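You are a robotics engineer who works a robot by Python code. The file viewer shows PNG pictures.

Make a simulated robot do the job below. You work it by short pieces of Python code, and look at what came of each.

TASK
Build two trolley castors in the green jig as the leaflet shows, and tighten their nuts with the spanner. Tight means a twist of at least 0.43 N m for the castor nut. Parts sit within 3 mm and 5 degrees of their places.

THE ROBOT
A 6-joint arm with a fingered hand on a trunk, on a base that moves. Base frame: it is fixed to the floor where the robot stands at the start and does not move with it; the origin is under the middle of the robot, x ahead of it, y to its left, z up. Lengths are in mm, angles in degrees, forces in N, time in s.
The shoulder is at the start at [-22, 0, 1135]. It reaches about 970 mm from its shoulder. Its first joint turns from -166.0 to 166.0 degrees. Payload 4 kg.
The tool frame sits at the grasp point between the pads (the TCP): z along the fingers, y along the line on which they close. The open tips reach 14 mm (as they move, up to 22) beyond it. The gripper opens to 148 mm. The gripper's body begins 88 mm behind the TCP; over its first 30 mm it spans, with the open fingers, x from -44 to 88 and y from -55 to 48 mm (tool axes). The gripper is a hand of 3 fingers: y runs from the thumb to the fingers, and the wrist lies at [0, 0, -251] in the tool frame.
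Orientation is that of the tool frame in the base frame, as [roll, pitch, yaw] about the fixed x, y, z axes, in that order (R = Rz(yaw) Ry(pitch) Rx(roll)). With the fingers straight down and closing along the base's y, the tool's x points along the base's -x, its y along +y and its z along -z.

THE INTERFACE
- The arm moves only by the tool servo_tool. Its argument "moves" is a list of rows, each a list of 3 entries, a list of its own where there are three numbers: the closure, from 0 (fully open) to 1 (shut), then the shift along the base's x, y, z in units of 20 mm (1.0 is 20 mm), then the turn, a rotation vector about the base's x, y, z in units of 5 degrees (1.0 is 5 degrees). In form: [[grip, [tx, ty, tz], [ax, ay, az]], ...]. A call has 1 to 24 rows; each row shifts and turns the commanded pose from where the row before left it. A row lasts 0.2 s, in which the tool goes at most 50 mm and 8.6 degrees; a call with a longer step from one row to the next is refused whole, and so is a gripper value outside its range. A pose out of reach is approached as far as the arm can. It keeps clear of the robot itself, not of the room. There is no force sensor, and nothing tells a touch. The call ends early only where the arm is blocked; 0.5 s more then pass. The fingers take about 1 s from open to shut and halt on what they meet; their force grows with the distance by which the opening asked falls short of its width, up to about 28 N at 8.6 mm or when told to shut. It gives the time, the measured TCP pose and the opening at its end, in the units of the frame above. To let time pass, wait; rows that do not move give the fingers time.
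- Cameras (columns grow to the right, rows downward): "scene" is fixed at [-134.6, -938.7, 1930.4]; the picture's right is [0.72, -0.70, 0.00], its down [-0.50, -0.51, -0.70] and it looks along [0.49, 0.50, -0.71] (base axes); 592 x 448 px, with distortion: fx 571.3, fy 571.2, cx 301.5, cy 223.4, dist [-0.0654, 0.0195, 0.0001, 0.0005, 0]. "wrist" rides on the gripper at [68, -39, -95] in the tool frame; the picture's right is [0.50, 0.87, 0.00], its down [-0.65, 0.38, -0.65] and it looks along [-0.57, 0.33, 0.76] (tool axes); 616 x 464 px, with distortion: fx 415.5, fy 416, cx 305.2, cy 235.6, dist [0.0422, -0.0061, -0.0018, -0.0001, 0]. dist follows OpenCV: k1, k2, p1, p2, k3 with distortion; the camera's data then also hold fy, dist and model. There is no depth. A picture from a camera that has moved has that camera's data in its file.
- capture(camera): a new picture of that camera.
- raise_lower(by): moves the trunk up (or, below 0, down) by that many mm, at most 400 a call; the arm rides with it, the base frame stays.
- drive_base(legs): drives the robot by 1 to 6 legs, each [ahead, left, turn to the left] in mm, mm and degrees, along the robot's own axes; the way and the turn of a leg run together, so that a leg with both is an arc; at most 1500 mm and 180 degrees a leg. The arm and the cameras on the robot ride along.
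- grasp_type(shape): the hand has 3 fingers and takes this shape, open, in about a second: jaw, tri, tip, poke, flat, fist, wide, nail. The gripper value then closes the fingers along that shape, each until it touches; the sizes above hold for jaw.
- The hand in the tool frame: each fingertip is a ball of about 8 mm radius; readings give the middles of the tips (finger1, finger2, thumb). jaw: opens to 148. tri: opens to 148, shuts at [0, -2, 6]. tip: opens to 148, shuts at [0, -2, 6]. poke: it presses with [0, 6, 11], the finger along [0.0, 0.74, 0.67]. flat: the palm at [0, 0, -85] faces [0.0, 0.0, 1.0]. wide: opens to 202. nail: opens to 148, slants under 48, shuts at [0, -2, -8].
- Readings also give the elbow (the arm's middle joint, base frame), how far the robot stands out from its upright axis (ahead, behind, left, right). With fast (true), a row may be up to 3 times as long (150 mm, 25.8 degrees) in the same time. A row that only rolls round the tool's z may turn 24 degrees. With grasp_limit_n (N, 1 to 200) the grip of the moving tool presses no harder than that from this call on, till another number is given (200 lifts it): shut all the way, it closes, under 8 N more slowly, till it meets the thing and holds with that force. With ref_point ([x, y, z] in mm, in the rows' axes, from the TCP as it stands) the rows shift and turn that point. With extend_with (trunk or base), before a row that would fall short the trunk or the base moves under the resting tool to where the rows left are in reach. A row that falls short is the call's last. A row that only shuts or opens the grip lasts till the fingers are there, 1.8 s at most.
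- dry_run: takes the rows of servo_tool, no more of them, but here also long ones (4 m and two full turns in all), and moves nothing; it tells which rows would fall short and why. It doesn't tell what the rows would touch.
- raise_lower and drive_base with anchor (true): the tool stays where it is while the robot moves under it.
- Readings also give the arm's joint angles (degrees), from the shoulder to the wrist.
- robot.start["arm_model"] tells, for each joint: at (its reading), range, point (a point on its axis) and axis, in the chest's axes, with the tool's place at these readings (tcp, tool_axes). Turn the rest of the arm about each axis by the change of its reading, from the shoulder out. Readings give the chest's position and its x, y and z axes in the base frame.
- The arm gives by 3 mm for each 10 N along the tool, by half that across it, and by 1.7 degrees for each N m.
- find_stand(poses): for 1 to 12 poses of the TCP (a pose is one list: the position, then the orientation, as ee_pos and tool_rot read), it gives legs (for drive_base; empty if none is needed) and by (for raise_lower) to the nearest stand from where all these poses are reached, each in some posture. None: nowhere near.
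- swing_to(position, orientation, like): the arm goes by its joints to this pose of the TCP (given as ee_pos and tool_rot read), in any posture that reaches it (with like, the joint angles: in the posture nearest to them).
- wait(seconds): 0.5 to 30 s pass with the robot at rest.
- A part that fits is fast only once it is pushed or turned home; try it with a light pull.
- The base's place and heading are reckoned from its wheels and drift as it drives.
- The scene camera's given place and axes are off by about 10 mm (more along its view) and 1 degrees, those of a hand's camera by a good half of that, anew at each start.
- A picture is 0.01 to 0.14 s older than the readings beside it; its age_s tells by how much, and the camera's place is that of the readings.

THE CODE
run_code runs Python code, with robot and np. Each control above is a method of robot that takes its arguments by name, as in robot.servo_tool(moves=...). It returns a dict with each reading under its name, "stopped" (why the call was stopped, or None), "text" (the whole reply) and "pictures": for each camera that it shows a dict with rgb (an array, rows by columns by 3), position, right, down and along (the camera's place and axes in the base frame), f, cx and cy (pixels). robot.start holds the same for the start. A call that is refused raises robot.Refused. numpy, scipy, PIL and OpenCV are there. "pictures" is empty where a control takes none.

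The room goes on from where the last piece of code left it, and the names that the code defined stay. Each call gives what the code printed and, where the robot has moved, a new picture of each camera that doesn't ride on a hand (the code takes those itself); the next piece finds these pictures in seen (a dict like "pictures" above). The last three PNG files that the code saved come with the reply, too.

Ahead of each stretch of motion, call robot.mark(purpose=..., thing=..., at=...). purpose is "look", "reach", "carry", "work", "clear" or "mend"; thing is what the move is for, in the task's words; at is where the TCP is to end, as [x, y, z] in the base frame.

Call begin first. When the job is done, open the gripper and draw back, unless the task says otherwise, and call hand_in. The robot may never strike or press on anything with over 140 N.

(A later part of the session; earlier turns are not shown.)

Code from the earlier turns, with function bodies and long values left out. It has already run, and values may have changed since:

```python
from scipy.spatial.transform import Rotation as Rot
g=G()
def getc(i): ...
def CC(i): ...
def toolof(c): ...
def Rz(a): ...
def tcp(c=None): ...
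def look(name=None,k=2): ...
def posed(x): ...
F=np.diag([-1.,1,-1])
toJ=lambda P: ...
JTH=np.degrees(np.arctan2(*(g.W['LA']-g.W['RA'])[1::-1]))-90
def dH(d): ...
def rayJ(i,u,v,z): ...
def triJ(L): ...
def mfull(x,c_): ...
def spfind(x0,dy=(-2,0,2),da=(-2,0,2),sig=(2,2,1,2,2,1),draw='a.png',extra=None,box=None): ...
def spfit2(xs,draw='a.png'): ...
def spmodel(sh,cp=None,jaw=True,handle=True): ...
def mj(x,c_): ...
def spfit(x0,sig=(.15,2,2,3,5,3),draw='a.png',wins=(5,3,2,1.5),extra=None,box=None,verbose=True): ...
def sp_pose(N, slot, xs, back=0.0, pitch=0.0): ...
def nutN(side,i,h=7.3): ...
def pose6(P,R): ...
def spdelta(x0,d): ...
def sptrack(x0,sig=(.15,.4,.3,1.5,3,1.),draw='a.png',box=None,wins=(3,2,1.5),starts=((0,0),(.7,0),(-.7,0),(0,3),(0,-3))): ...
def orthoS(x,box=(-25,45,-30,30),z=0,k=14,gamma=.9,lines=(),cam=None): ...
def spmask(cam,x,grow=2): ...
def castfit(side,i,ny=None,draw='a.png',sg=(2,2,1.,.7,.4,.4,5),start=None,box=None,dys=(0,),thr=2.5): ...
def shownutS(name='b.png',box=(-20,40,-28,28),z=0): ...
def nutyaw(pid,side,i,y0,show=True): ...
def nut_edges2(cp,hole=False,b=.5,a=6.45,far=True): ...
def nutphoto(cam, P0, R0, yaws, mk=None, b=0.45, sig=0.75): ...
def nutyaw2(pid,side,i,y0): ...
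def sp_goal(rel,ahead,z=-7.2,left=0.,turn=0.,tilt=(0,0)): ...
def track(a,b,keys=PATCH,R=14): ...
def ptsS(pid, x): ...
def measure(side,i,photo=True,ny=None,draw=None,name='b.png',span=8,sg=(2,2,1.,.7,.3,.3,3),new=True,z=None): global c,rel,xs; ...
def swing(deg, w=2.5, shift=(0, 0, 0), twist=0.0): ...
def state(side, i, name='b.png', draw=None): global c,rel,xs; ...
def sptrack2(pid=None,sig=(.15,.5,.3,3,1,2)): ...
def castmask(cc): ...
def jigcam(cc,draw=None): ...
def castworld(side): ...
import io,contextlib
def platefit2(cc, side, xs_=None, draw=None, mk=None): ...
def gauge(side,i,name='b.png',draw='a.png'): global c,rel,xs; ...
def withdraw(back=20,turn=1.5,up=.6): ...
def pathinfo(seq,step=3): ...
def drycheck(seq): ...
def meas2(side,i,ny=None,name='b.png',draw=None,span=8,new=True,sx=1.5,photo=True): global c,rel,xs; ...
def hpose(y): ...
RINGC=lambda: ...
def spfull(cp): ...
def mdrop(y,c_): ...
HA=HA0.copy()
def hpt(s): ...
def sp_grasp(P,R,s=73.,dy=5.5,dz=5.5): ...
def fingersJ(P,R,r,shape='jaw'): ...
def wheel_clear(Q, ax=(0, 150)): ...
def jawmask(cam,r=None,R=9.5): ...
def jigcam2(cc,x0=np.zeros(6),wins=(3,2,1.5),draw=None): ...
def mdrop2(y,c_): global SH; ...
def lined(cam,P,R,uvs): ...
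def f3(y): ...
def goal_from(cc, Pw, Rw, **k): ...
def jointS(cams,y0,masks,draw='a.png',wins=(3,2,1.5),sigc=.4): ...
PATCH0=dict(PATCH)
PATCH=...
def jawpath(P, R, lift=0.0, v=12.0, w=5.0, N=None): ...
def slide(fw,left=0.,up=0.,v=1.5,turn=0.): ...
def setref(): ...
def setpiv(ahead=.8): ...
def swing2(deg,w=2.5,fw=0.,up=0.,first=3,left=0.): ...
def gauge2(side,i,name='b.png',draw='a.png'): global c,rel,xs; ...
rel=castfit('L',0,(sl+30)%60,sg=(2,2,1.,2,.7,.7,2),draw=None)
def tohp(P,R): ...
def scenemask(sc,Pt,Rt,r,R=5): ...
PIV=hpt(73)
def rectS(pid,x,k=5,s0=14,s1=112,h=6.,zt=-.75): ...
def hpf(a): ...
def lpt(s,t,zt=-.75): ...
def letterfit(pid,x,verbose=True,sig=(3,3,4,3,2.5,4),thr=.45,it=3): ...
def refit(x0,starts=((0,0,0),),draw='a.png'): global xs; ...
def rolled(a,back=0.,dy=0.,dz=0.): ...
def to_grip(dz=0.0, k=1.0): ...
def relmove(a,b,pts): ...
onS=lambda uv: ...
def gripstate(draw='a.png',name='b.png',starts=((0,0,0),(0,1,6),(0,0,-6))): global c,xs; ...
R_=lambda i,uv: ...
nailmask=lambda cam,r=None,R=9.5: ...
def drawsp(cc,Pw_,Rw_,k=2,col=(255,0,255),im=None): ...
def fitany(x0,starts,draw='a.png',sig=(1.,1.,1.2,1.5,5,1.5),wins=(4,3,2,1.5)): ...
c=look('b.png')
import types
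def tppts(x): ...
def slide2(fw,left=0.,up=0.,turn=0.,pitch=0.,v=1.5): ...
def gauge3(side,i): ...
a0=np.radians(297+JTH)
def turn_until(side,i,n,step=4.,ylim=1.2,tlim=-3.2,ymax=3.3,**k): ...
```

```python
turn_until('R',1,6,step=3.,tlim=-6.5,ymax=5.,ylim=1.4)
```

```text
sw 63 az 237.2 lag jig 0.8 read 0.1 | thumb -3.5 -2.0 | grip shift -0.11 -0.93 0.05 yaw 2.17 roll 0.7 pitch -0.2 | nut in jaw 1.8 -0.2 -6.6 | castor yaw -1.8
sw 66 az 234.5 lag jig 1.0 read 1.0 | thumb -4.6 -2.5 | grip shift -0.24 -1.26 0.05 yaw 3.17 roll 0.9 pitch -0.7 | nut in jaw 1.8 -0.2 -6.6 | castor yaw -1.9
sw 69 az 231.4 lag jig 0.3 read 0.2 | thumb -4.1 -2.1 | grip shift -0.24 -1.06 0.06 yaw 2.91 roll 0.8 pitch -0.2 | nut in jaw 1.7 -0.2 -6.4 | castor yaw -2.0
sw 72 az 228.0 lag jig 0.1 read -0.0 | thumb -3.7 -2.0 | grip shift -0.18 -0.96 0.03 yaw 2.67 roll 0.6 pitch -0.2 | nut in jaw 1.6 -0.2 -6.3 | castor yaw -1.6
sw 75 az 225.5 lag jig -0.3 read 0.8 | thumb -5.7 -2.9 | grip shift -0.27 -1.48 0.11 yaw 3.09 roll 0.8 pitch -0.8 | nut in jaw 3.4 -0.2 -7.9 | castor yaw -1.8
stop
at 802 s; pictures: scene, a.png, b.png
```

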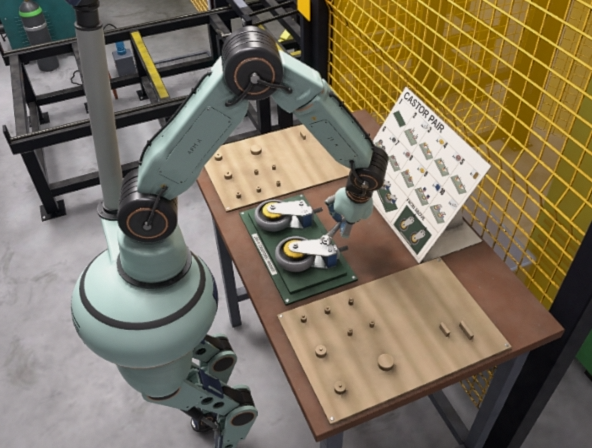

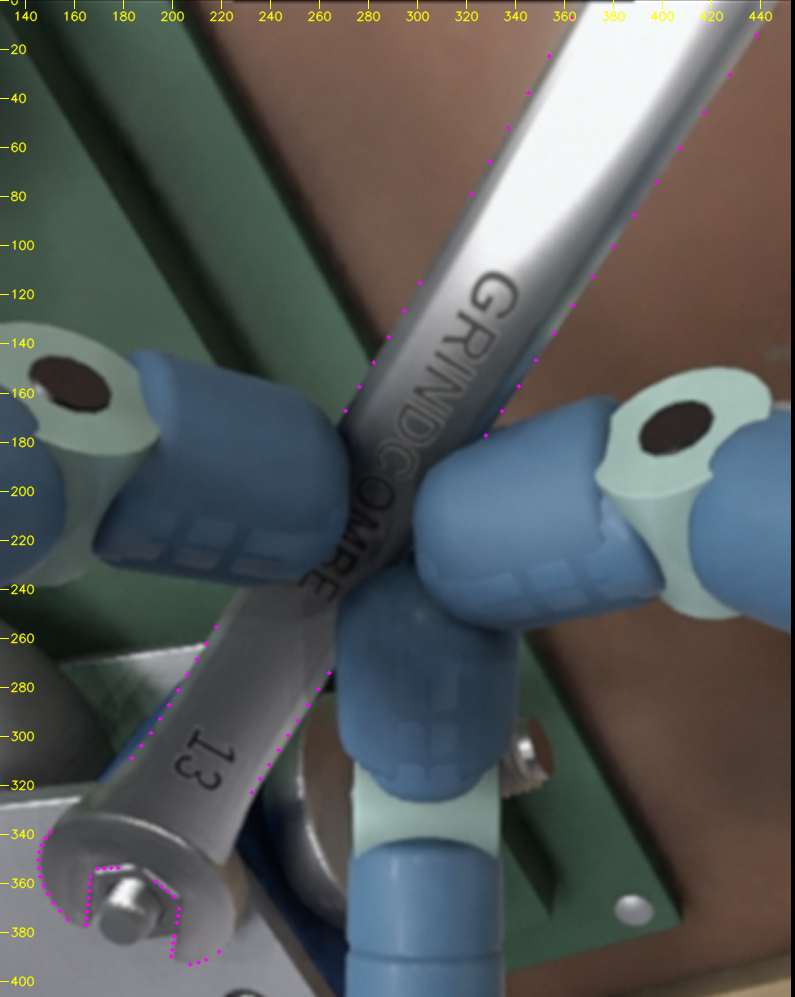

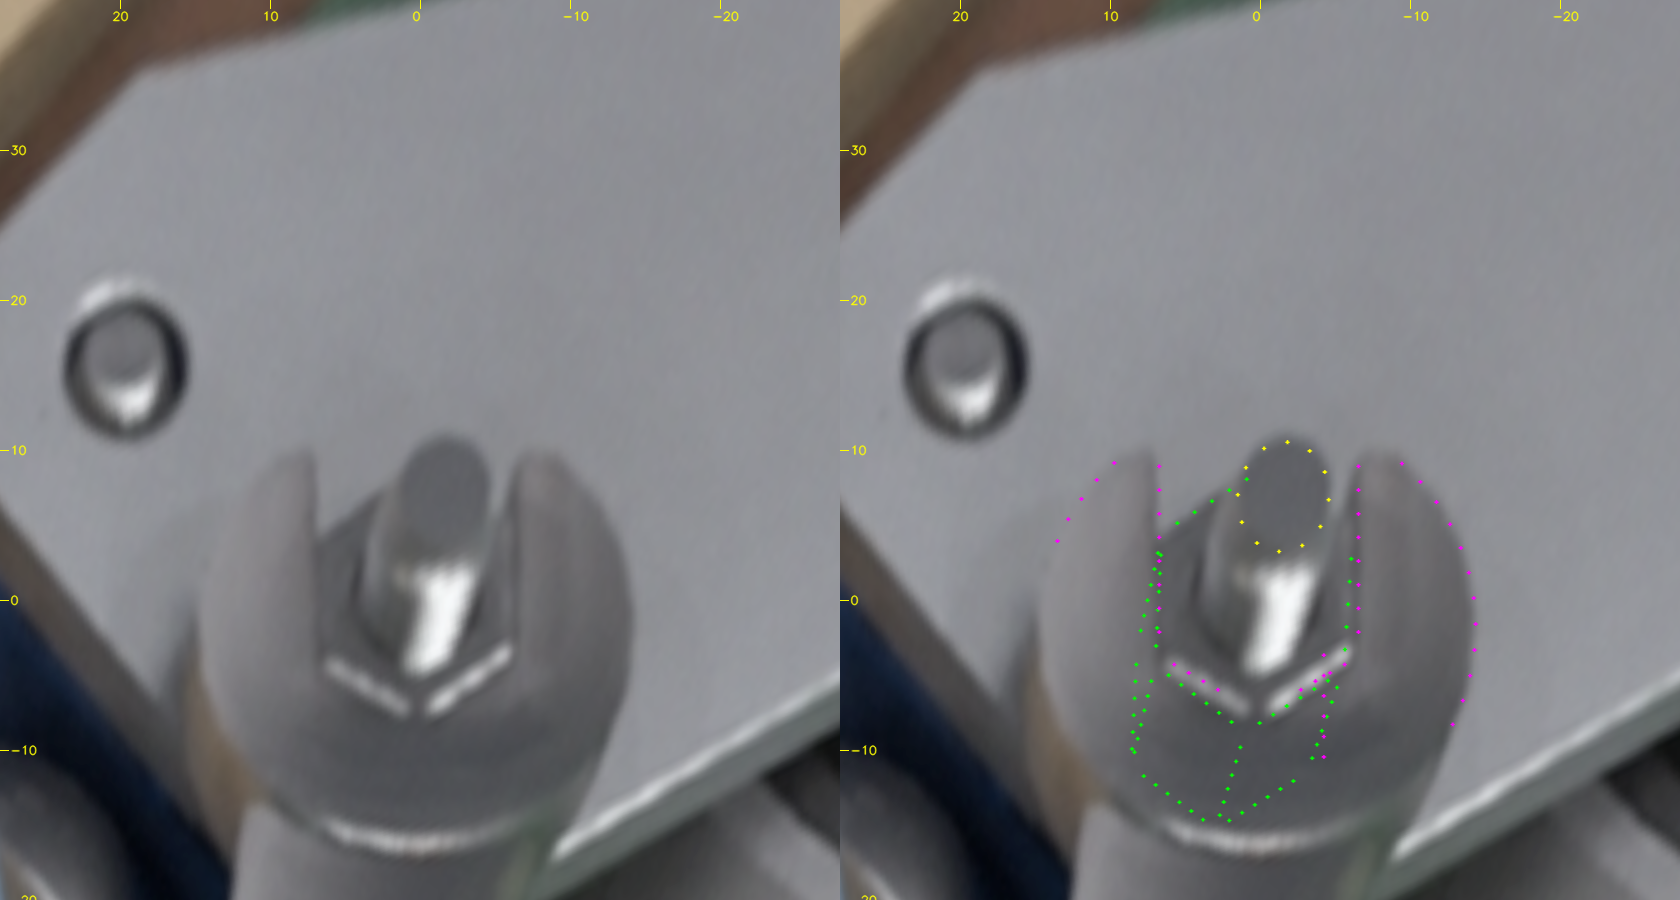

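```python
Pk=dict(PATCH);PATCH.update(PATCH0)
for i in range(302,331):
    with contextlib.redirect_stdout(io.StringIO()): t=track(301,i,['13','thumbpin','f1pin','f2'],R=20)
    cc=CC(i);Pt,Rt=toolof(cc);Rh=Rt@F
    print(i,'az %.1f'%((np.degrees(np.arctan2(Rh[1,0],Rh[0,0]))-JTH)%360),'tcp',toJ(Pt).round(),' '.join('%s(%.1f %.1f|%.2f)'%(k,*v) for k,v in t.items()))
PATCH.update(Pk);print()
for i in range(369,c['id']+1):
    with contextlib.redirect_stdout(io.StringIO()): t=track(369,i,['13','thumbpin','f1pin','f2'],R=20)
    cc=CC(i);Pt,Rt=toolof(cc);Rh=Rt@F
    print(i,'az %.1f'%((np.degrees(np.arctan2(Rh[1,0],Rh[0,0]))-JTH)%360),'tcp',toJ(Pt).round(),' '.join('%s(%.1f %.1f|%.2f)'%(k,*v) for k,v in t.items()))
```

```text
302 az 275.1 tcp [219. 131.   2.] 13(0.0 -0.0|1.00) thumbpin(-0.0 0.0|1.00) f1pin(-0.0 -0.0|1.00) f2(0.0 -0.0|1.00)
303 az 276.9 tcp [ 51. 238.  56.] 13(1.0 -0.3|0.96) thumbpin(-0.0 0.1|0.91) f1pin(-0.5 -0.1|0.95) f2(-0.4 0.1|0.95)
304 az 285.8 tcp [ 42. 231.  50.] 13(1.1 -0.4|0.95) thumbpin(-0.0 0.1|0.91) f1pin(-0.5 -0.2|0.95) f2(-0.4 0.1|0.95)
305 az 286.0 tcp [ 42. 229.  48.] 13(0.6 0.1|0.94) thumbpin(-0.1 0.1|0.92) f1pin(-0.5 -0.2|0.95) f2(-0.5 0.1|0.95)
306 az 286.0 tcp [ 43. 226.  49.] 13(1.0 -0.3|0.95) thumbpin(-0.0 0.0|0.92) f1pin(-0.6 -0.2|0.95) f2(-0.5 0.1|0.95)
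307 az 286.0 tcp [ 45. 222.  48.] 13(0.6 0.1|0.95) thumbpin(-0.1 0.0|0.92) f1pin(-0.6 -0.3|0.94) f2(-0.4 0.0|0.95)
308 az 286.0 tcp [ 48. 217.  48.] 13(0.6 1.3|0.94) thumbpin(-0.1 0.0|0.92) f1pin(-0.2 -0.8|0.96) f2(-0.3 0.0|0.96)
309 az 276.4 tcp [ 62. 219.  48.] 13(1.0 2.0|0.98) thumbpin(-0.3 0.0|0.91) f1pin(-0.3 -0.9|0.97) f2(-0.2 -0.1|0.97)
310 az 268.2 tcp [ 75. 220.  50.] 13(1.0 -0.7|0.97) thumbpin(-0.3 0.0|0.91) f1pin(-0.7 -0.3|0.95) f2(-0.2 -0.1|0.97)
311 az 260.7 tcp [ 86. 219.  49.] 13(2.6 1.2|0.94) thumbpin(-0.3 -0.0|0.91) f1pin(-0.3 -1.0|0.97) f2(-0.0 -0.2|0.97)
312 az 254.3 tcp [ 96. 217.  50.] 13(2.3 -0.1|0.95) thumbpin(-0.2 0.0|0.92) f1pin(-0.1 -0.7|0.96) f2(0.1 -0.2|0.96)
313 az 244.6 tcp [108. 212.  47.] 13(1.6 3.4|0.92) thumbpin(-0.5 -0.1|0.91) f1pin(-0.7 -0.9|0.97) f2(-0.1 -0.3|0.95)
314 az 235.0 tcp [121. 204.  49.] 13(2.7 1.3|0.94) thumbpin(-0.5 -0.2|0.89) f1pin(-0.7 -0.8|0.96) f2(-0.0 -0.3|0.95)
315 az 224.5 tcp [133. 195.  50.] 13(3.5 1.1|0.83) thumbpin(-0.2 -0.2|0.87) f1pin(-0.5 -0.9|0.95) f2(0.1 -0.4|0.95)
316 az 213.1 tcp [144. 182.  49.] 13(4.2 3.2|0.45) thumbpin(-1.0 -0.7|0.80) f1pin(-1.0 -1.3|0.95) f2(-0.0 -0.7|0.95)
317 az 212.2 tcp [144. 181.  48.] 13(3.0 2.8|0.44) thumbpin(-2.3 -1.6|0.78) f1pin(-1.5 -1.6|0.95) f2(-0.8 -1.2|0.94)
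318 az 206.4 tcp [149. 173.  48.] 13(3.5 2.7|0.44) thumbpin(-3.6 -2.3|0.80) f1pin(-2.0 -1.8|0.97) f2(-1.4 -1.3|0.92)
319 az 200.2 tcp [153. 166.  48.] 13(3.3 3.1|0.65) thumbpin(-7.3 -3.9|0.86) f1pin(-3.3 -2.1|0.96) f2(-3.1 -1.5|0.90)
320 az 190.4 tcp [157. 150.  50.] 13(4.4 0.7|0.77) thumbpin(-5.4 -2.7|0.87) f1pin(-3.1 -1.6|0.94) f2(-2.3 -1.8|0.91)
321 az 185.6 tcp [158. 144.  50.] 13(5.9 3.5|0.75) thumbpin(-6.7 -3.7|0.85) f1pin(-2.8 -1.9|0.96) f2(-2.2 -1.4|0.88)
322 az 181.3 tcp [158. 139.  48.] 13(4.5 5.0|0.76) thumbpin(-10.3 -5.3|0.84) f1pin(-4.1 -2.5|0.92) f2(-3.9 -1.1|0.91)
323 az 178.3 tcp [159. 132.  50.] 13(5.1 1.2|0.78) thumbpin(-7.8 -3.9|0.86) f1pin(-2.9 -1.1|0.95) f2(-2.6 -0.2|0.90)
324 az 174.9 tcp [158. 129.  50.] 13(7.2 2.0|0.81) thumbpin(-7.1 -4.1|0.85) f1pin(0.0 -1.7|0.94) f2(-1.9 0.2|0.91)
325 az 164.9 tcp [156. 115.  49.] 13(7.1 4.6|0.81) thumbpin(-7.5 -4.0|0.77) f1pin(-3.9 -1.6|0.93) f2(-2.6 -1.4|0.86)
326 az 157.1 tcp [153. 105.  49.] 13(8.9 6.3|0.80) thumbpin(-9.2 -4.8|0.84) f1pin(-4.2 -1.8|0.93) f2(-2.6 -1.9|0.87)
327 az 162.4 tcp [156. 108.  51.] 13(4.4 1.0|0.85) thumbpin(-4.1 -2.2|0.67) f1pin(-3.2 0.1|0.95) f2(-1.7 -1.2|0.89)
328 az 164.2 tcp [174. 114.  50.] 13(0.5 -4.0|0.85) thumbpin(-0.7 -0.7|0.80) f1pin(-3.0 1.1|0.95) f2(-1.8 -0.0|0.91)
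329 az 164.1 tcp [174. 114.  49.] 13(0.4 -4.0|0.85) thumbpin(-0.7 -0.7|0.80) f1pin(-3.0 1.1|0.95) f2(-1.8 -0.0|0.91)
330 az 304.5 tcp [-62. 233.  53.] 13(1.9 -6.4|0.81) thumbpin(-0.2 -0.5|0.91) f1pin(-3.5 0.3|0.91) f2(-2.1 -0.0|0.92)

369 az 281.0 tcp [52. 73. 65.] 13(-0.0 -0.0|1.00) thumbpin(-0.0 0.0|1.00) f1pin(0.0 0.0|1.00) f2(-0.0 0.0|1.00)
370 az 282.1 tcp [53. 70. 60.] 13(0.2 0.0|0.99) thumbpin(0.0 -0.0|1.00) f1pin(-0.1 -0.1|0.99) f2(-0.0 -0.0|1.00)
371 az 282.7 tcp [58. 62. 56.] 13(-1.3 1.1|0.98) thumbpin(-0.0 -0.0|1.00) f1pin(-0.0 -0.0|0.99) f2(-0.2 -0.1|0.99)
372 az 282.5 tcp [61. 58. 59.] 13(-2.1 -0.9|0.99) thumbpin(-0.1 -0.1|0.97) f1pin(-0.2 -0.4|0.97) f2(-0.3 -0.4|0.95)
373 az 278.8 tcp [65. 57. 60.] 13(-1.2 -0.5|0.93) thumbpin(-0.4 -0.3|0.96) f1pin(-0.1 -1.0|0.99) f2(-0.3 -0.9|0.97)
374 az 274.5 tcp [69. 57. 60.] 13(-0.4 -0.1|0.97) thumbpin(-0.9 -0.6|0.97) f1pin(-0.2 -1.3|0.97) f2(-0.3 -1.0|0.96)
375 az 270.7 tcp [76. 58. 59.] 13(-1.4 -0.1|0.95) thumbpin(-0.3 -0.3|0.96) f1pin(-0.0 -1.0|0.98) f2(-0.3 -1.0|0.96)
376 az 266.5 tcp [79. 58. 59.] 13(0.4 0.7|0.95) thumbpin(-1.1 -0.7|0.97) f1pin(-0.7 -0.9|0.96) f2(0.7 -1.2|0.95)
377 az 263.0 tcp [84. 57. 59.] 13(0.3 0.3|0.96) thumbpin(-1.3 -0.7|0.96) f1pin(-0.9 -1.1|0.96) f2(0.7 -1.4|0.94)
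378 az 258.9 tcp [90. 56. 59.] 13(-0.0 0.2|0.99) thumbpin(-1.5 -1.0|0.95) f1pin(-1.2 -1.1|0.96) f2(0.5 -1.5|0.91)
379 az 254.9 tcp [94. 53. 58.] 13(0.4 1.2|0.93) thumbpin(-1.7 -1.1|0.97) f1pin(-1.3 -1.4|0.93) f2(0.6 -1.6|0.93)
380 az 250.6 tcp [99. 53. 58.] 13(0.1 2.7|0.95) thumbpin(-2.0 -1.2|0.97) f1pin(-1.6 -1.3|0.93) f2(0.4 -1.7|0.93)
381 az 246.6 tcp [103.  51.  57.] 13(0.8 2.0|0.97) thumbpin(-2.2 -1.2|0.95) f1pin(-1.6 -1.7|0.93) f2(0.4 -1.8|0.94)
382 az 242.5 tcp [107.  48.  59.] 13(0.3 1.0|0.97) thumbpin(-2.8 -1.6|0.93) f1pin(-1.7 -1.7|0.94) f2(0.2 -1.9|0.96)
383 az 238.7 tcp [111.  46.  58.] 13(1.3 2.2|0.94) thumbpin(-3.0 -1.6|0.95) f1pin(-2.0 -2.0|0.96) f2(0.3 -2.0|0.95)
384 az 234.7 tcp [115.  43.  59.] 13(2.3 1.6|0.93) thumbpin(-3.2 -1.7|0.95) f1pin(-2.2 -2.1|0.95) f2(0.3 -2.1|0.95)
385 az 230.6 tcp [121.  40.  61.] 13(2.3 2.2|0.93) thumbpin(-3.2 -1.7|0.95) f1pin(-2.3 -1.8|0.94) f2(0.4 -2.0|0.93)
386 az 226.6 tcp [125.  37.  60.] 13(0.7 0.9|0.95) thumbpin(-3.3 -1.7|0.94) f1pin(-2.8 -1.4|0.92) f2(-0.0 -2.0|0.96)
387 az 222.7 tcp [128.  33.  60.] 13(1.9 1.5|0.90) thumbpin(-4.2 -2.2|0.93) f1pin(-3.2 -2.1|0.95) f2(-0.2 -2.3|0.93)
388 az 220.3 tcp [131.  31.  60.] 13(-0.0 0.3|0.95) thumbpin(-3.7 -2.1|0.94) f1pin(-3.2 -1.3|0.94) f2(-0.3 -2.0|0.93)
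389 az 216.6 tcp [133.  28.  59.] 13(1.0 1.6|0.89) thumbpin(-5.1 -2.6|0.90) f1pin(-3.6 -2.0|0.94) f2(-0.7 -2.3|0.89)
390 az 213.7 tcp [136.  24.  60.] 13(1.3 0.7|0.90) thumbpin(-4.2 -2.2|0.90) f1pin(-3.2 -1.8|0.94) f2(-0.4 -2.2|0.88)
391 az 210.6 tcp [138.  20.  60.] 13(1.1 0.8|0.91) thumbpin(-3.9 -2.1|0.89) f1pin(-3.2 -1.3|0.94) f2(-0.3 -2.2|0.90)
392 az 207.6 tcp [139.  16.  58.] 13(0.0 1.2|0.88) thumbpin(-5.9 -3.0|0.88) f1pin(-3.9 -2.0|0.95) f2(-1.0 -2.5|0.90)
at 802 s; pictures: none, as the robot has not moved
```

```python
print(g.nuts, g.nyaw, g.ns, g.zh)
print([ (k,type(v)) for k,v in getc(326).items()])
names=[n for n,v in globals().items() if isinstance(v,types.FunctionType)]
print(names)
```

```text
{('L', 1): True, ('L', 0): True, ('R', 1): True, ('R', 0): True} {('L', 1): 15.9, ('L', 0): 28.2, ('R', 1): 4.8, ('R', 0): 16.2} 5.798283 -1.4690214050344812
[('position', <class 'numpy.ndarray'>), ('right', <class 'numpy.ndarray'>), ('down', <class 'numpy.ndarray'>), ('along', <class 'numpy.ndarray'>), ('f', <class 'float'>), ('cx', <class 'float'>), ('cy', <class 'float'>), ('fy', <class 'float'>), ('dist', <class 'numpy.ndarray'>), ('model', <class 'str'>), ('age_s', <class 'float'>), ('rgb', <class 'numpy.ndarray'>), ('cam', <class 'str'>), ('P', <class 'numpy.ndarray'>), ('R', <class 'numpy.ndarray'>), ('tips', <class 'list'>), ('q', <class 'list'>), ('cmdP', <class 'numpy.ndarray'>), ('cmdR', <class 'numpy.ndarray'>), ('id', <class 'int'>), ('fi', <class 'numpy.ndarray'>)]
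['least_squares', 'Kof', 'Rof', 'ray', 'proj', 'onz', 'tri', 'crop', 'circ', 'Rpsi', 'Rrpy', 'psi_of', 'snap', 'show', 'path_rows', 'torows', 'run', 'go', 'dry', 'NT', 'cropf', 'map_coordinates', 'gaussian_filter', 'gaussian_filter1d', 'samp', 'fimg', 'circfit', 'blob', 'h2', 'addb', 'getc', 'mkcam', 'pproj', 'rv', 'campose', 'BA', 'CC', 'zoom', 'ortho', 'ring', 'T3', 'slerp', 'tipsr', 'addp', 'toolcam', 'ballline', 'bluemask', 'm', 'tipcontour', 'tipres', 'f', 'toolof', 'givenpose', 'fit2d', 'Rz', 'tcp', 'look', 'W_', 'clos', 'platelines', 'fmask', 'seg', 'arc', 'azim', 'cylsil', 'cat', 'efit', 'posed', 'plate_edges', 'm_plate', 'm2', 'grip', 'm_held', 'TCM', 'HC', 'tohand', 'pfit', 'toJ', 'frJ', 'orthoJ', 'rect', 'jig_edges', 'camfit', 'hullmask', 'cylpts', 'plate_groups', 'toworld', 'inJ', 'remeasure', 'dJ', 'Gof', 'tcp_for', 'scn', 'pfit2', 'sS', 'pose_for', 'platefit', '_efit', 'plate_state', 'plate_pts', 'tcpJ', 'jig_edges2', 'scene_edges', '_camfit', 'sR', 'tt', 'ring_edges', 'm_ring', 'ring_groups', 'm_guardcal', 'gen_edges', 'm_gen', 'gspec', 'mc', 'axle', 'heldfit', 'bottomJ', 'measure', 'hover', 'pick_guard', 'carry_to', 'align', 'tilt_pose', '_run', 'pinch_pose', 'R_', 'midh', 'hfit', 'meas', 'onplane', 'redfit', 'redcam', 'bfit', 'bfit2', 'btrack', 'carry2', 'bmeas', 'steer', 'leave_to', 'nudge', 'm_sp', 'jigonly', 'jointfit', 'sfit', 'brasscam', 'sfit2', 'gmeas', 'ringcheck', 'finger_pts', 'dbox', 'dcyl', 'sfitj', 'sp_from_px', 'eof', 'm_w', 'dark', 'wfit', 'wheel_e', 'studtop', 'm_b', 'bfit3', 'pick_bearing', 'wmeas', 'bt', 'slide_bearing', 'flush', 'bez', 'hop', 'gfit', 'pick_g', 'gf', 'carry3', 'slide_guard', 'block_edges', 'mkblock', 'fm2', 'flange', 'block_tcp', 'blkfit', 'toward', 'level_pose', 'block_goal', 'carry_block', 'capmask', 'blkpts', 'wheelpts',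 'bkmeas', 'steer_block', 'finish_block', 'blklines', 'tp_edges', 'tpfit', 'edge_line', 'tri_grasp', 'tp_tcp', 'gh', 'tmask', 'tph', 'tp_toward', 'tp_goal', 'spin', 'carry_tp', 'stud_in_block', 'tppts', 'flpts', 'castor_fit', 'tpmeas', 'steer_tp', 'showstuds', 'finish_tp', 'nut_edges', 'nutfit1', 'nutscore', 'nutfind', 'wid', 'm60', 'nut_toward', 'nmask', 'nh', 'stud', 'carry_nut', 'nailmask', 'topfit', 'dH', 'studh', 'shownut', 'roll', 'nuton', 'protr', 'flushims', 'stroke', 'turn_and_measure', 'inslot', 'regrip', 'lag', 'lagof', 'creep', 'goto_nut', 'take_nut', 'heldnut', 'first_stroke', 'rundown', 'topfitz', 'ease_', 'hopw', 'platez', 'rayJ', 'triJ', 'spmodel', 'mfull', 'spfit', 'spfind', 'spfit2', 'mj', 'sp_pose', 'nutN', 'pose6', 'spdelta', 'sptrack', 'orthoS', 'spmask', 'castfit', 'shownutS', 'nutyaw', 'nut_edges2', 'nut_edges1', 'minimize', 'nutphoto', 'nutyaw2', 'sp_goal', 'track', 'ptsS', 'sptrack2', 'slide', 'swing', 'state', 'castmask', 'jigcam', 'castworld', 'gauge', 'platefit2', 'withdraw', 'pathinfo', 'drycheck', 'meas2', 'swing2', 'hpose', 'RINGC', 'spfull', 'mdrop', '_nm', 'hpt', 'sp_grasp', 'fingersJ', 'wheel_clear', 'jawmask', 'nailmask0', 'jigcam2', 'mdrop2', 'lined', 'f3', 'goal_from', 'jointS', 'jawpath', 'setref', 'setpiv', 'gauge2', 'tohp', 'scenemask', 'rectS', 'hpf', 'lpt', 'letterfit', 'refit', 'rolled', 'to_grip', 'relmove', 'onS', 'gripstate', 'drawsp', 'fitany', 'slide2', 'gauge3', 'turn_until']
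at 802 s; pictures: none, as the robot has not moved
```

```python
for i in list(range(303,348))+list(range(369,c['id']+1)):
    cc=getc(i);Rh=cc['cmdR']@F;az=np.arctan2(Rh[1,0],Rh[0,0]);l=np.array([-np.sin(az),np.cos(az),0]);f_=np.array([np.cos(az),np.sin(az),0])
    e=cc['P']-cc['cmdP'];e2=tcp(cc)[0]-cc['cmdP'];e3=toolof(CC(i))[0]-cc['cmdP']
    print(i,'az %.1f'%((np.degrees(az)-JTH)%360),'lag %.1f %.1f %.1f  fwd %.1f %.1f %.1f'%(-e@l,-e2@l,-e3@l,e@f_,e2@f_,e3@f_),'rot',np.degrees(Rot.from_matrix(cc['R']@cc['cmdR'].T).as_rotvec()).round(1),'dp' if i in g.dp else '',cc['tips'][2])
```

```text
303 az 277.2 lag 2.0 0.9 0.9  fwd -0.9 -1.2 -1.2 rot [-0.2  0.1 -0.2]  [0.4, -19.4, -6.0]
304 az 286.4 lag -0.1 -1.0 -1.0  fwd -2.0 -2.5 -2.5 rot [-0.1 -0.1 -0.3] dp [0.4, -19.4, -6.0]
305 az 286.4 lag 1.4 -1.1 -1.1  fwd -1.1 -1.6 -1.6 rot [-0.1 -0.1 -0.3] dp [0.4, -19.4, -6.0]
306 az 286.4 lag 0.5 -1.1 -1.1  fwd -1.1 -1.3 -1.3 rot [-0.1 -0.1 -0.3] dp [0.4, -19.4, -6.0]
307 az 286.4 lag 0.5 -0.6 -0.6  fwd -1.0 -1.6 -1.6 rot [-0.1 -0.1 -0.3] dp [0.4, -19.4, -6.0]
308 az 286.4 lag 2.2 0.2 0.2  fwd -1.4 -2.2 -2.2 rot [-0.1 -0.1 -0.3] dp [0.4, -19.4, -6.0]
309 az 276.4 lag 1.7 1.5 1.5  fwd -1.5 -1.9 -1.9 rot [ 0.1 -0.1 -0.1] dp [0.4, -19.4, -6.0]
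310 az 268.4 lag 1.4 0.1 0.1  fwd -0.4 -1.9 -1.9 rot [-0.1  0.1 -0.1] dp [0.4, -19.4, -6.0]
311 az 260.4 lag 2.8 1.8 1.8  fwd -0.9 -1.5 -1.5 rot [-0.1  0.3  0. ] dp [0.4, -19.4, -6.0]
312 az 254.4 lag 0.5 0.7 0.7  fwd -1.0 -1.9 -1.9 rot [-0.3 -0.   0.1] dp [0.4, -19.4, -6.0]
313 az 244.4 lag 3.6 2.7 2.7  fwd -0.1 -1.5 -1.5 rot [-0.1  0.4  0.2] dp [0.4, -19.4, -6.0]
314 az 234.4 lag 2.4 2.6 2.6  fwd 1.0 -1.2 -1.2 rot [-0.1  0.4  0.1] dp [0.4, -19.4, -6.0]
315 az 224.4 lag 3.1 1.9 1.9  fwd 0.1 -1.6 -1.6 rot [0.  0.3 0.2] dp [0.4, -19.4, -6.0]
316 az 212.4 lag 2.9 3.8 3.8  fwd 0.4 -1.1 -1.1 rot [0.1 0.2 0.2] dp [0.4, -19.4, -6.0]
317 az 212.4 lag 3.2 2.4 2.4  fwd 0.9 -1.3 -1.3 rot [0.1 0.3 0. ] dp [0.4, -19.4, -6.0]
318 az 206.4 lag 2.2 2.7 2.7  fwd 0.2 -1.3 -1.3 rot [-0.3  0.   0.2] dp [-0.1, -19.9, -6.6]
319 az 200.4 lag 3.4 3.1 3.1  fwd 2.3 -1.5 -1.5 rot [-0.3  0.3 -0. ] dp [-0.3, -20.0, -5.1]
320 az 190.4 lag 2.1 1.8 1.8  fwd 0.3 -1.4 -1.4 rot [0.1 0.3 0.1] dp [-0.1, -19.6, -6.0]
321 az 185.4 lag 4.7 3.7 3.7  fwd 1.6 -0.8 -0.8 rot [-0.1  0.4 -0.1] dp [0.4, -20.1, -4.8]
322 az 181.4 lag 3.4 4.4 4.4  fwd 0.9 -0.3 -0.3 rot [ 0.1  0.3 -0.1] dp [-0.3, -20.4, -4.7]
323 az 178.4 lag 1.9 2.1 2.1  fwd 0.9 -1.3 -1.3 rot [ 0.1  0.3 -0.2] dp [-0.1, -19.5, -6.0]
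324 az 174.9 lag 3.0 3.7 3.7  fwd 0.1 -0.5 -0.5 rot [ 0.1  0.2 -0.1] dp [-0.5, -19.4, -4.9]
325 az 164.9 lag 3.6 4.9 4.9  fwd 1.3 0.1 0.1 rot [0.1 0.4 0.1] dp [-0.5, -19.4, -4.9]
326 az 156.9 lag 5.3 5.9 5.9  fwd 1.0 0.4 0.4 rot [0.3 0.2 0.1] dp [-0.1, -20.7, -4.7]
327 az 162.9 lag 0.2 0.6 0.6  fwd 0.4 -1.8 -1.8 rot [ 0.3  0.2 -0.3] dp [-0.1, -18.7, -6.1]
328 az 164.4 lag 0.7 2.0 2.0  fwd 1.4 0.8 0.8 rot [ 0.3  0.3 -0.2] dp [-0.1, -18.7, -6.1]
329 az 164.4 lag 0.7 2.5 2.5  fwd 1.4 0.9 0.9 rot [ 0.3  0.3 -0.2]  [-0.1, -18.7, -6.1]
330 az 304.8 lag -0.5 -3.0 -3.0  fwd -0.6 0.7 0.7 rot [ 0.1  0.  -0.3]  [-0.1, -18.7, -6.1]
331 az 304.8 lag -0.5 -2.5 -2.5  fwd -0.5 -1.5 -1.5 rot [-0.3  0.  -0.3]  [-0.1, -18.7, -6.1]
332 az 304.8 lag 0.7 -1.2 -1.2  fwd -0.6 1.2 1.2 rot [-0.3 -0.2 -0.3]  [-0.1, -18.7, -6.1]
333 az 303.8 lag -0.8 -1.4 -1.4  fwd -1.5 1.1 1.1 rot [-0.2  0.  -0.2]  [-0.1, -18.7, -6.1]
334 az 303.8 lag 1.4 -0.6 -0.6  fwd -3.2 -2.2 -2.2 rot [-0.3  0.1 -0.4]  [-0.1, -18.7, -6.1]
335 az 306.0 lag -1.1 -1.9 -1.9  fwd -0.2 -0.5 -0.5 rot [-0.4 -0.1 -0.2]  [-0.1, -18.7, -6.1]
336 az 266.0 lag 1.0 0.2 0.2  fwd -1.0 -1.3 -1.3 rot [-0.3  0.   0.1] dp [0.4, -8.3, -6.8]
337 az 266.0 lag 1.0 1.0 1.0  fwd -1.0 -0.1 -0.1 rot [-0.3  0.   0.1]  [0.4, -8.3, -6.8]
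338 az 306.0 lag 0.8 -0.7 -0.7  fwd 0.7 0.2 0.2 rot [ 0.2  0.3 -0.5] dp [0.5, -33.7, 6.5]
339 az 304.7 lag 0.5 -0.2 -0.2  fwd -0.5 -0.4 -0.4 rot [ 0.1 -0.3 -0.1] dp [-0.3, -27.1, 6.2]
340 az 304.7 lag 0.5 -0.9 -0.9  fwd -0.5 -0.5 -0.5 rot [ 0.1 -0.3 -0.1]  [-0.3, -17.0, 4.7]
341 az 304.7 lag 1.3 -0.5 -0.5  fwd 0.6 0.7 0.7 rot [ 0.1 -0.3 -0.1]  [-0.3, -17.0, 4.7]
342 az 304.2 lag 1.1 -1.4 -1.4  fwd -0.7 -0.0 -0.0 rot [ 0.2 -0.  -0.2]  [-0.3, -17.0, 4.7]
343 az 307.5 lag -0.1 -0.7 -0.7  fwd 1.5 2.8 2.8 rot [ 0.1 -0.2 -0.2]  [-0.3, -17.0, 4.7]
344 az 307.5 lag 0.2 0.3 0.3  fwd 0.4 0.2 0.2 rot [ 0.  -0.1 -0.2]  [-0.3, -17.0, 4.7]
345 az 307.5 lag 0.4 -1.3 -1.3  fwd -0.2 0.3 0.3 rot [ 0.  -0.1 -0.2]  [-0.3, -17.0, 4.7]
346 az 287.5 lag 10.4 8.2 8.2  fwd 2.1 1.7 1.7 rot [-0.1  0.3  0.1] dp [-0.4, -21.3, 7.1]
347 az 301.5 lag 1.1 -0.2 -0.2  fwd 0.9 0.5 0.5 rot [-0.2 -0.  -0.5] dp [-0.5, -12.1, 1.9]
369 az 281.0 lag 1.2 -0.2 -0.2  fwd 1.2 2.3 2.3 rot [-0.1 -0.  -0. ]  [0.6, -17.2, -6.7]
370 az 282.4 lag 1.9 -0.2 -0.2  fwd 1.1 -0.7 -0.7 rot [-0.1 -0.2 -0.2]  [0.6, -17.2, -6.7]
371 az 282.9 lag 1.2 -1.6 -1.6  fwd 1.8 1.6 1.6 rot [-0.2 -0.1 -0.2]  [0.6, -17.2, -6.7]
372 az 282.8 lag 0.5 -1.6 -1.6  fwd 0.2 -1.1 -1.1 rot [-0.3 -0.  -0.3]  [0.6, -17.2, -6.7]
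373 az 278.8 lag 1.7 -0.5 -0.5  fwd 0.9 1.4 1.4 rot [-0.3  0.1 -0. ] dp [0.6, -17.2, -6.7]
374 az 274.8 lag -0.5 -0.2 -0.2  fwd 0.6 1.4 1.4 rot [-0.3  0.2 -0.1] dp [0.6, -17.2, -6.7]
375 az 270.8 lag -0.9 -1.5 -1.5  fwd 1.0 0.8 0.8 rot [-0.1 -0.1 -0.1] dp [0.6, -17.2, -6.7]
376 az 266.8 lag 1.0 0.0 0.0  fwd 0.9 0.4 0.4 rot [-0.2  0.2 -0.1] dp [0.6, -17.2, -6.7]
377 az 262.8 lag 0.8 0.4 0.4  fwd 1.2 0.2 0.2 rot [-0.1  0.2 -0. ] dp [0.6, -17.2, -6.7]
378 az 258.8 lag 1.0 -0.9 -0.9  fwd 1.9 -0.2 -0.2 rot [-0.3  0.3 -0.1] dp [0.6, -17.2, -6.7]
379 az 254.8 lag 0.7 -0.2 -0.2  fwd 0.8 1.2 1.2 rot [ 0.1  0.1 -0.2] dp [0.6, -17.2, -6.7]
380 az 250.8 lag 1.5 1.2 1.2  fwd 1.5 -0.2 -0.2 rot [-0.1  0.2 -0.2] dp [0.6, -17.2, -6.7]
381 az 246.8 lag 2.2 1.7 1.7  fwd 1.5 0.4 0.4 rot [-0.2  0.2 -0.2] dp [0.6, -17.2, -6.7]
382 az 242.8 lag 2.9 1.8 1.8  fwd 1.7 1.4 1.4 rot [0.3 0.3 0. ] dp [0.6, -17.2, -6.7]
383 az 238.8 lag 1.7 2.6 2.6  fwd 2.0 0.7 0.7 rot [-0.2  0.1 -0.2] dp [0.6, -17.2, -6.7]
384 az 234.8 lag 2.2 2.4 2.4  fwd 0.9 0.6 0.6 rot [-0.   0.4 -0.3] dp [0.6, -17.2, -6.7]
385 az 230.8 lag 1.8 1.6 1.6  fwd 1.6 -0.2 -0.2 rot [ 0.1  0.  -0.2] dp [0.6, -17.2, -6.7]
386 az 226.8 lag 1.4 1.3 1.3  fwd 2.7 -0.8 -0.8 rot [ 0.2  0.2 -0.2] dp [0.6, -17.2, -6.7]
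387 az 222.8 lag 0.0 1.7 1.7  fwd 0.4 -0.4 -0.4 rot [ 0.1  0.2 -0.4] dp [0.6, -17.2, -6.7]
388 az 219.8 lag -0.2 1.8 1.8  fwd 0.9 -1.2 -1.2 rot [-0.1  0.2 -0. ] dp [0.6, -17.2, -6.7]
389 az 216.8 lag 1.5 2.1 2.1  fwd 1.5 -1.5 -1.5 rot [-0.   0.2 -0.2] dp [-0.1, -18.0, -7.6]
390 az 213.8 lag 0.8 1.5 1.5  fwd 0.2 -1.2 -1.2 rot [ 0.   0.4 -0.2] dp [0.5, -17.0, -7.4]
391 az 210.8 lag 0.7 1.3 1.3  fwd 1.5 -1.5 -1.5 rot [-0.2  0.2 -0.2] dp [0.5, -17.0, -7.4]
392 az 207.8 lag 1.8 1.0 1.0  fwd 1.3 -0.2 -0.2 rot [-0.   0.5 -0.3] dp [0.3, -17.5, -7.3]
at 802 s; pictures: none, as the robot has not moved
```

```python
def turn_until(side,i,n,step=4.,tlim=-10,lag=2.8,**k):
    for _ in range(n):
        a0=g.hist[-1][3];swing2(step,**k);k={};h=gauge3(side,i)
        if h[6]<tlim or .5*(h[4]+h[5])>lag or a0-h[3]<.45*step or rel[0]>5.8 or rel[2]<-9.6 or abs(h[12])>5 or h[10]<-1.: print('stop');break
turn_until('R',1,8,step=4.)
```

```text
sw 79 az 217.9 lag jig -1.0 read -0.1 | thumb -12.9 -7.6 | grip shift -0.21 -0.31 -0.11 yaw -0.76 roll -0.2 pitch 1.4 | nut in jaw 1.8 3.2 -4.5 | castor yaw -1.7
stop
at 803 s; pictures: scene, a.png, b.png
```

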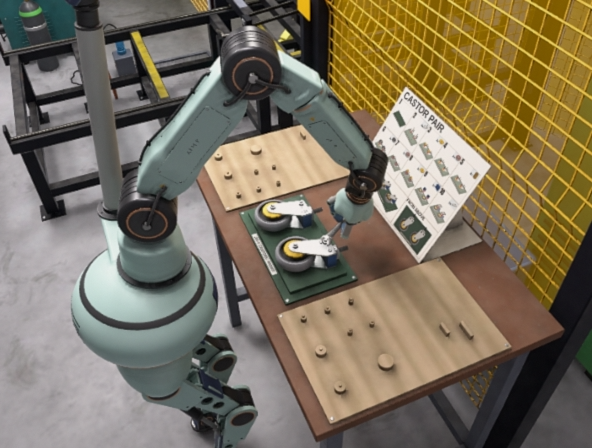

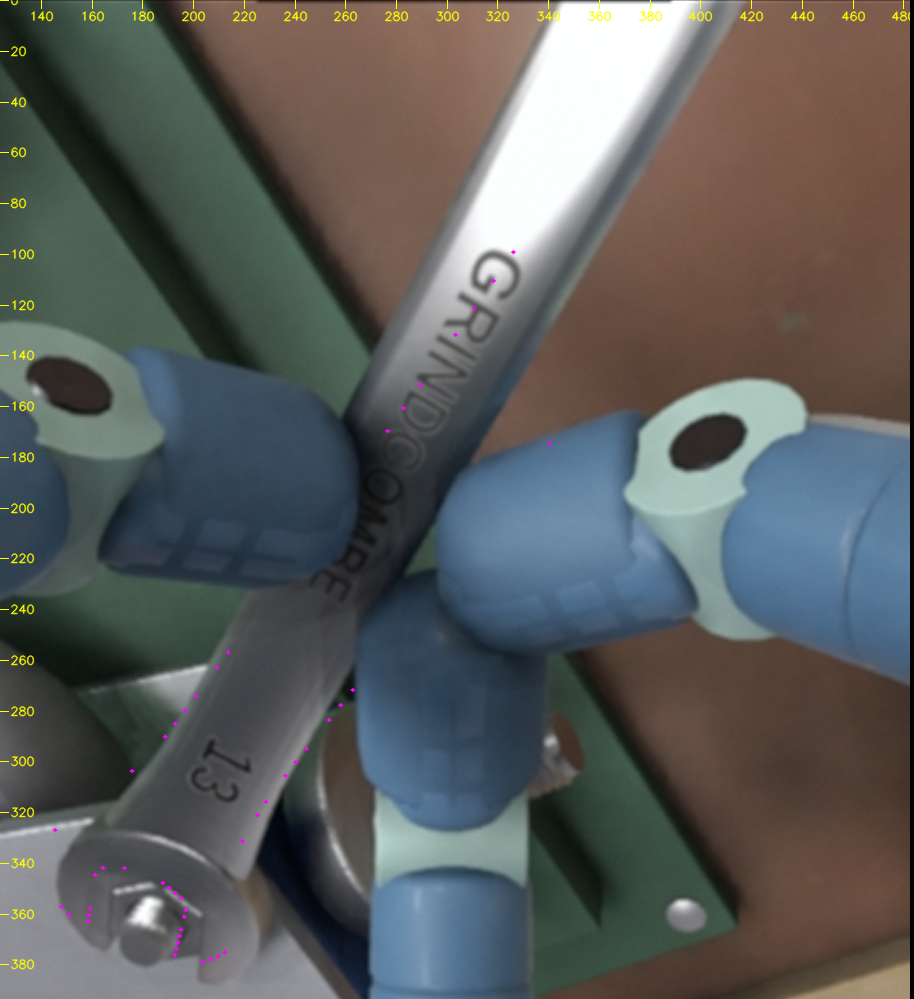

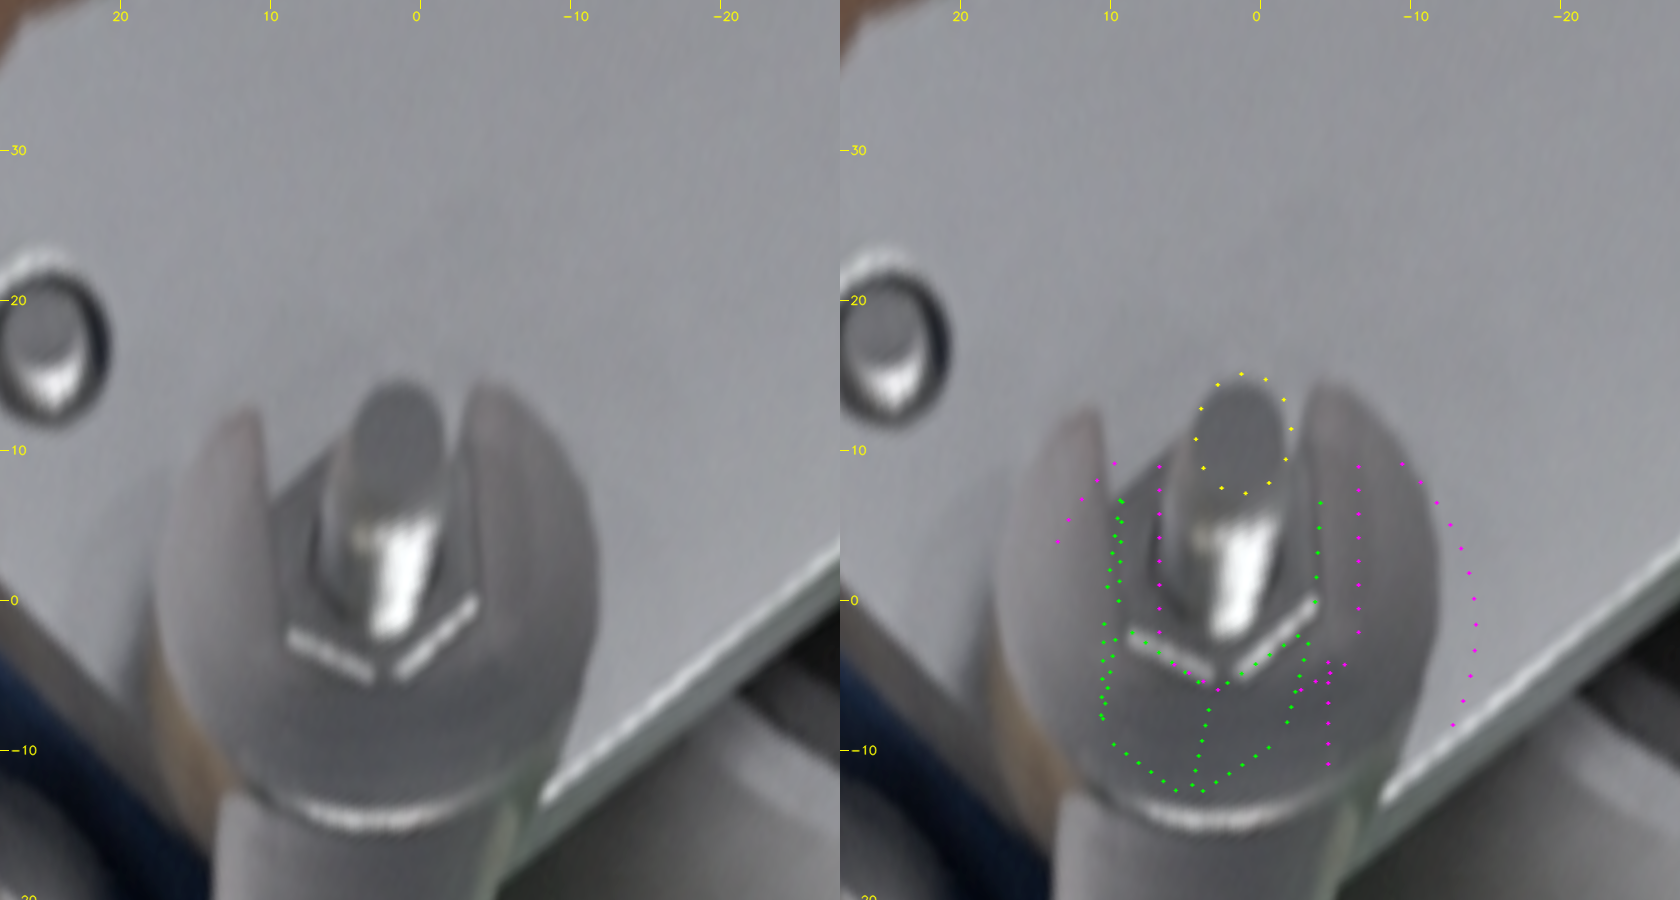

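```python
c=look();c=jigcam2(c,wins=(6,4,3,2,1.5),draw='c.png')
x0=g.ref[1];best=None
for dy,da in ((-2.5,5),(-3,6),(-3.3,7),(-2.5,6.5)):
    with contextlib.redirect_stdout(io.StringIO()): x=sptrack(pose6(*spdelta(x0,[-.2,dy,0,da,0,-.5])),sig=(.3,1,.4,1.5,2,1),wins=(4,3,2,1.5),starts=((0,0),),draw=None)
    if best is None or g.score>best[0]: best=(g.score,x)
xs=sptrack(best[1],sig=(.3,.5,.4,1,2,1),wins=(2,1.5),starts=((0,0),),draw='a.png')
P0,R0=posed(x0);P,R=posed(xs);Rh=R0@HA;print('in grip',Rh.T@(P+R@PIV-P0-R0@PIV),np.degrees(Rot.from_matrix(Rh.T@R@HA).as_rotvec())[[2,0,1]])
Pt,Rt=toolof(c);Rw=Rt@F@R;sl=np.degrees(np.arctan2(Rw[1,0],Rw[0,0]));print('az',(sl-JTH)%360)
rel=castfit('R',1,(sl+30)%60,sg=(2,2,1.,2,.5,.5,2),draw=None);shownutS('b.png');print(castworld('R'))
print(g.last['text'] if 'text' in g.last else g.last)
cc=getc(c['id']);Rh=cc['cmdR']@F;az=np.arctan2(Rh[1,0],Rh[0,0]);l=np.array([-np.sin(az),np.cos(az),0]);print('lag',-(cc['P']-g.P)@l,-(Pt-g.P)@l)
```

```text
pic 394 tcp [ 630.54 -282.25  928.78] off [-0.23 -0.06 -1.89] rot [-0.17  0.15  0.07] tips [ 7.25  6.59 19.81] [ -9.1 -10.3  -5.3]
efit n 52 med 0.17 in 0.79 x [-0.54  0.09  0.13  0.   -0.15 -0.04] sd [0.16 0.75 0.34 0.15 0.06 0.06]
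spanner vs first hold: shift [ 0.73 -3.61 68.2 ] yaw roll pitch [ 2.61 13.69  0.05] score 417
in grip [ 0.07 -2.83  0.3 ] [ 3.92 -1.58  0.36]
az 222.58552033383108
castor shift [ 1.07 -1.54  0.01] yaw/tilts [-2.04  0.08  0.38] nut world yaw 51.5 sd [0.2  0.17 0.28 1.79]
stud foot in jaw frame: ahead 1.77 left -0.19 z -6.84 | nut turned 0.2 | tilts [ 1.07 -9.28]
(array([ 72.69, -17.22,  51.01]), array([[ 1.  ,  0.04,  0.01],
       [-0.04,  1.  , -0.  ],
       [-0.01,  0.  ,  1.  ]]))
time: 803.3
ee_pos: [629.0, -280.7, 927.7]
tool_rot: [-162.3, -7.7, 2.5]
width: 7.4
shape: nail
fingertips: [[6.6, 3.0, -9.1], [-5.7, 3.3, -10.3], [0.7, -19.8, -5.3]]
joint angles: [15.1, 26.0, 0.0, 112.8, 29.9, 44.1, 26.5]
elbow: [423.3, -219.2, 1428.1]
joints allow a turn about the tool's z of: [140.0, -200.0]
trunk travel left (down, up): [-284.0, 33.0]
robot x, y, heading: [243.9, -94.3, -21.5]
stands out: [493.0, 271.0, 360.0, 260.0]
chest position: [200.0, -75.8, 1138.7]
chest axes: [[0.9248, -0.3604, -0.122], [0.363, 0.9318, -0.0008], [0.1139, -0.0436, 0.9925]]
lag 1.5620262531271296 0.08423769183095116
at 803 s; pictures: c.png, a.png, b.png
```

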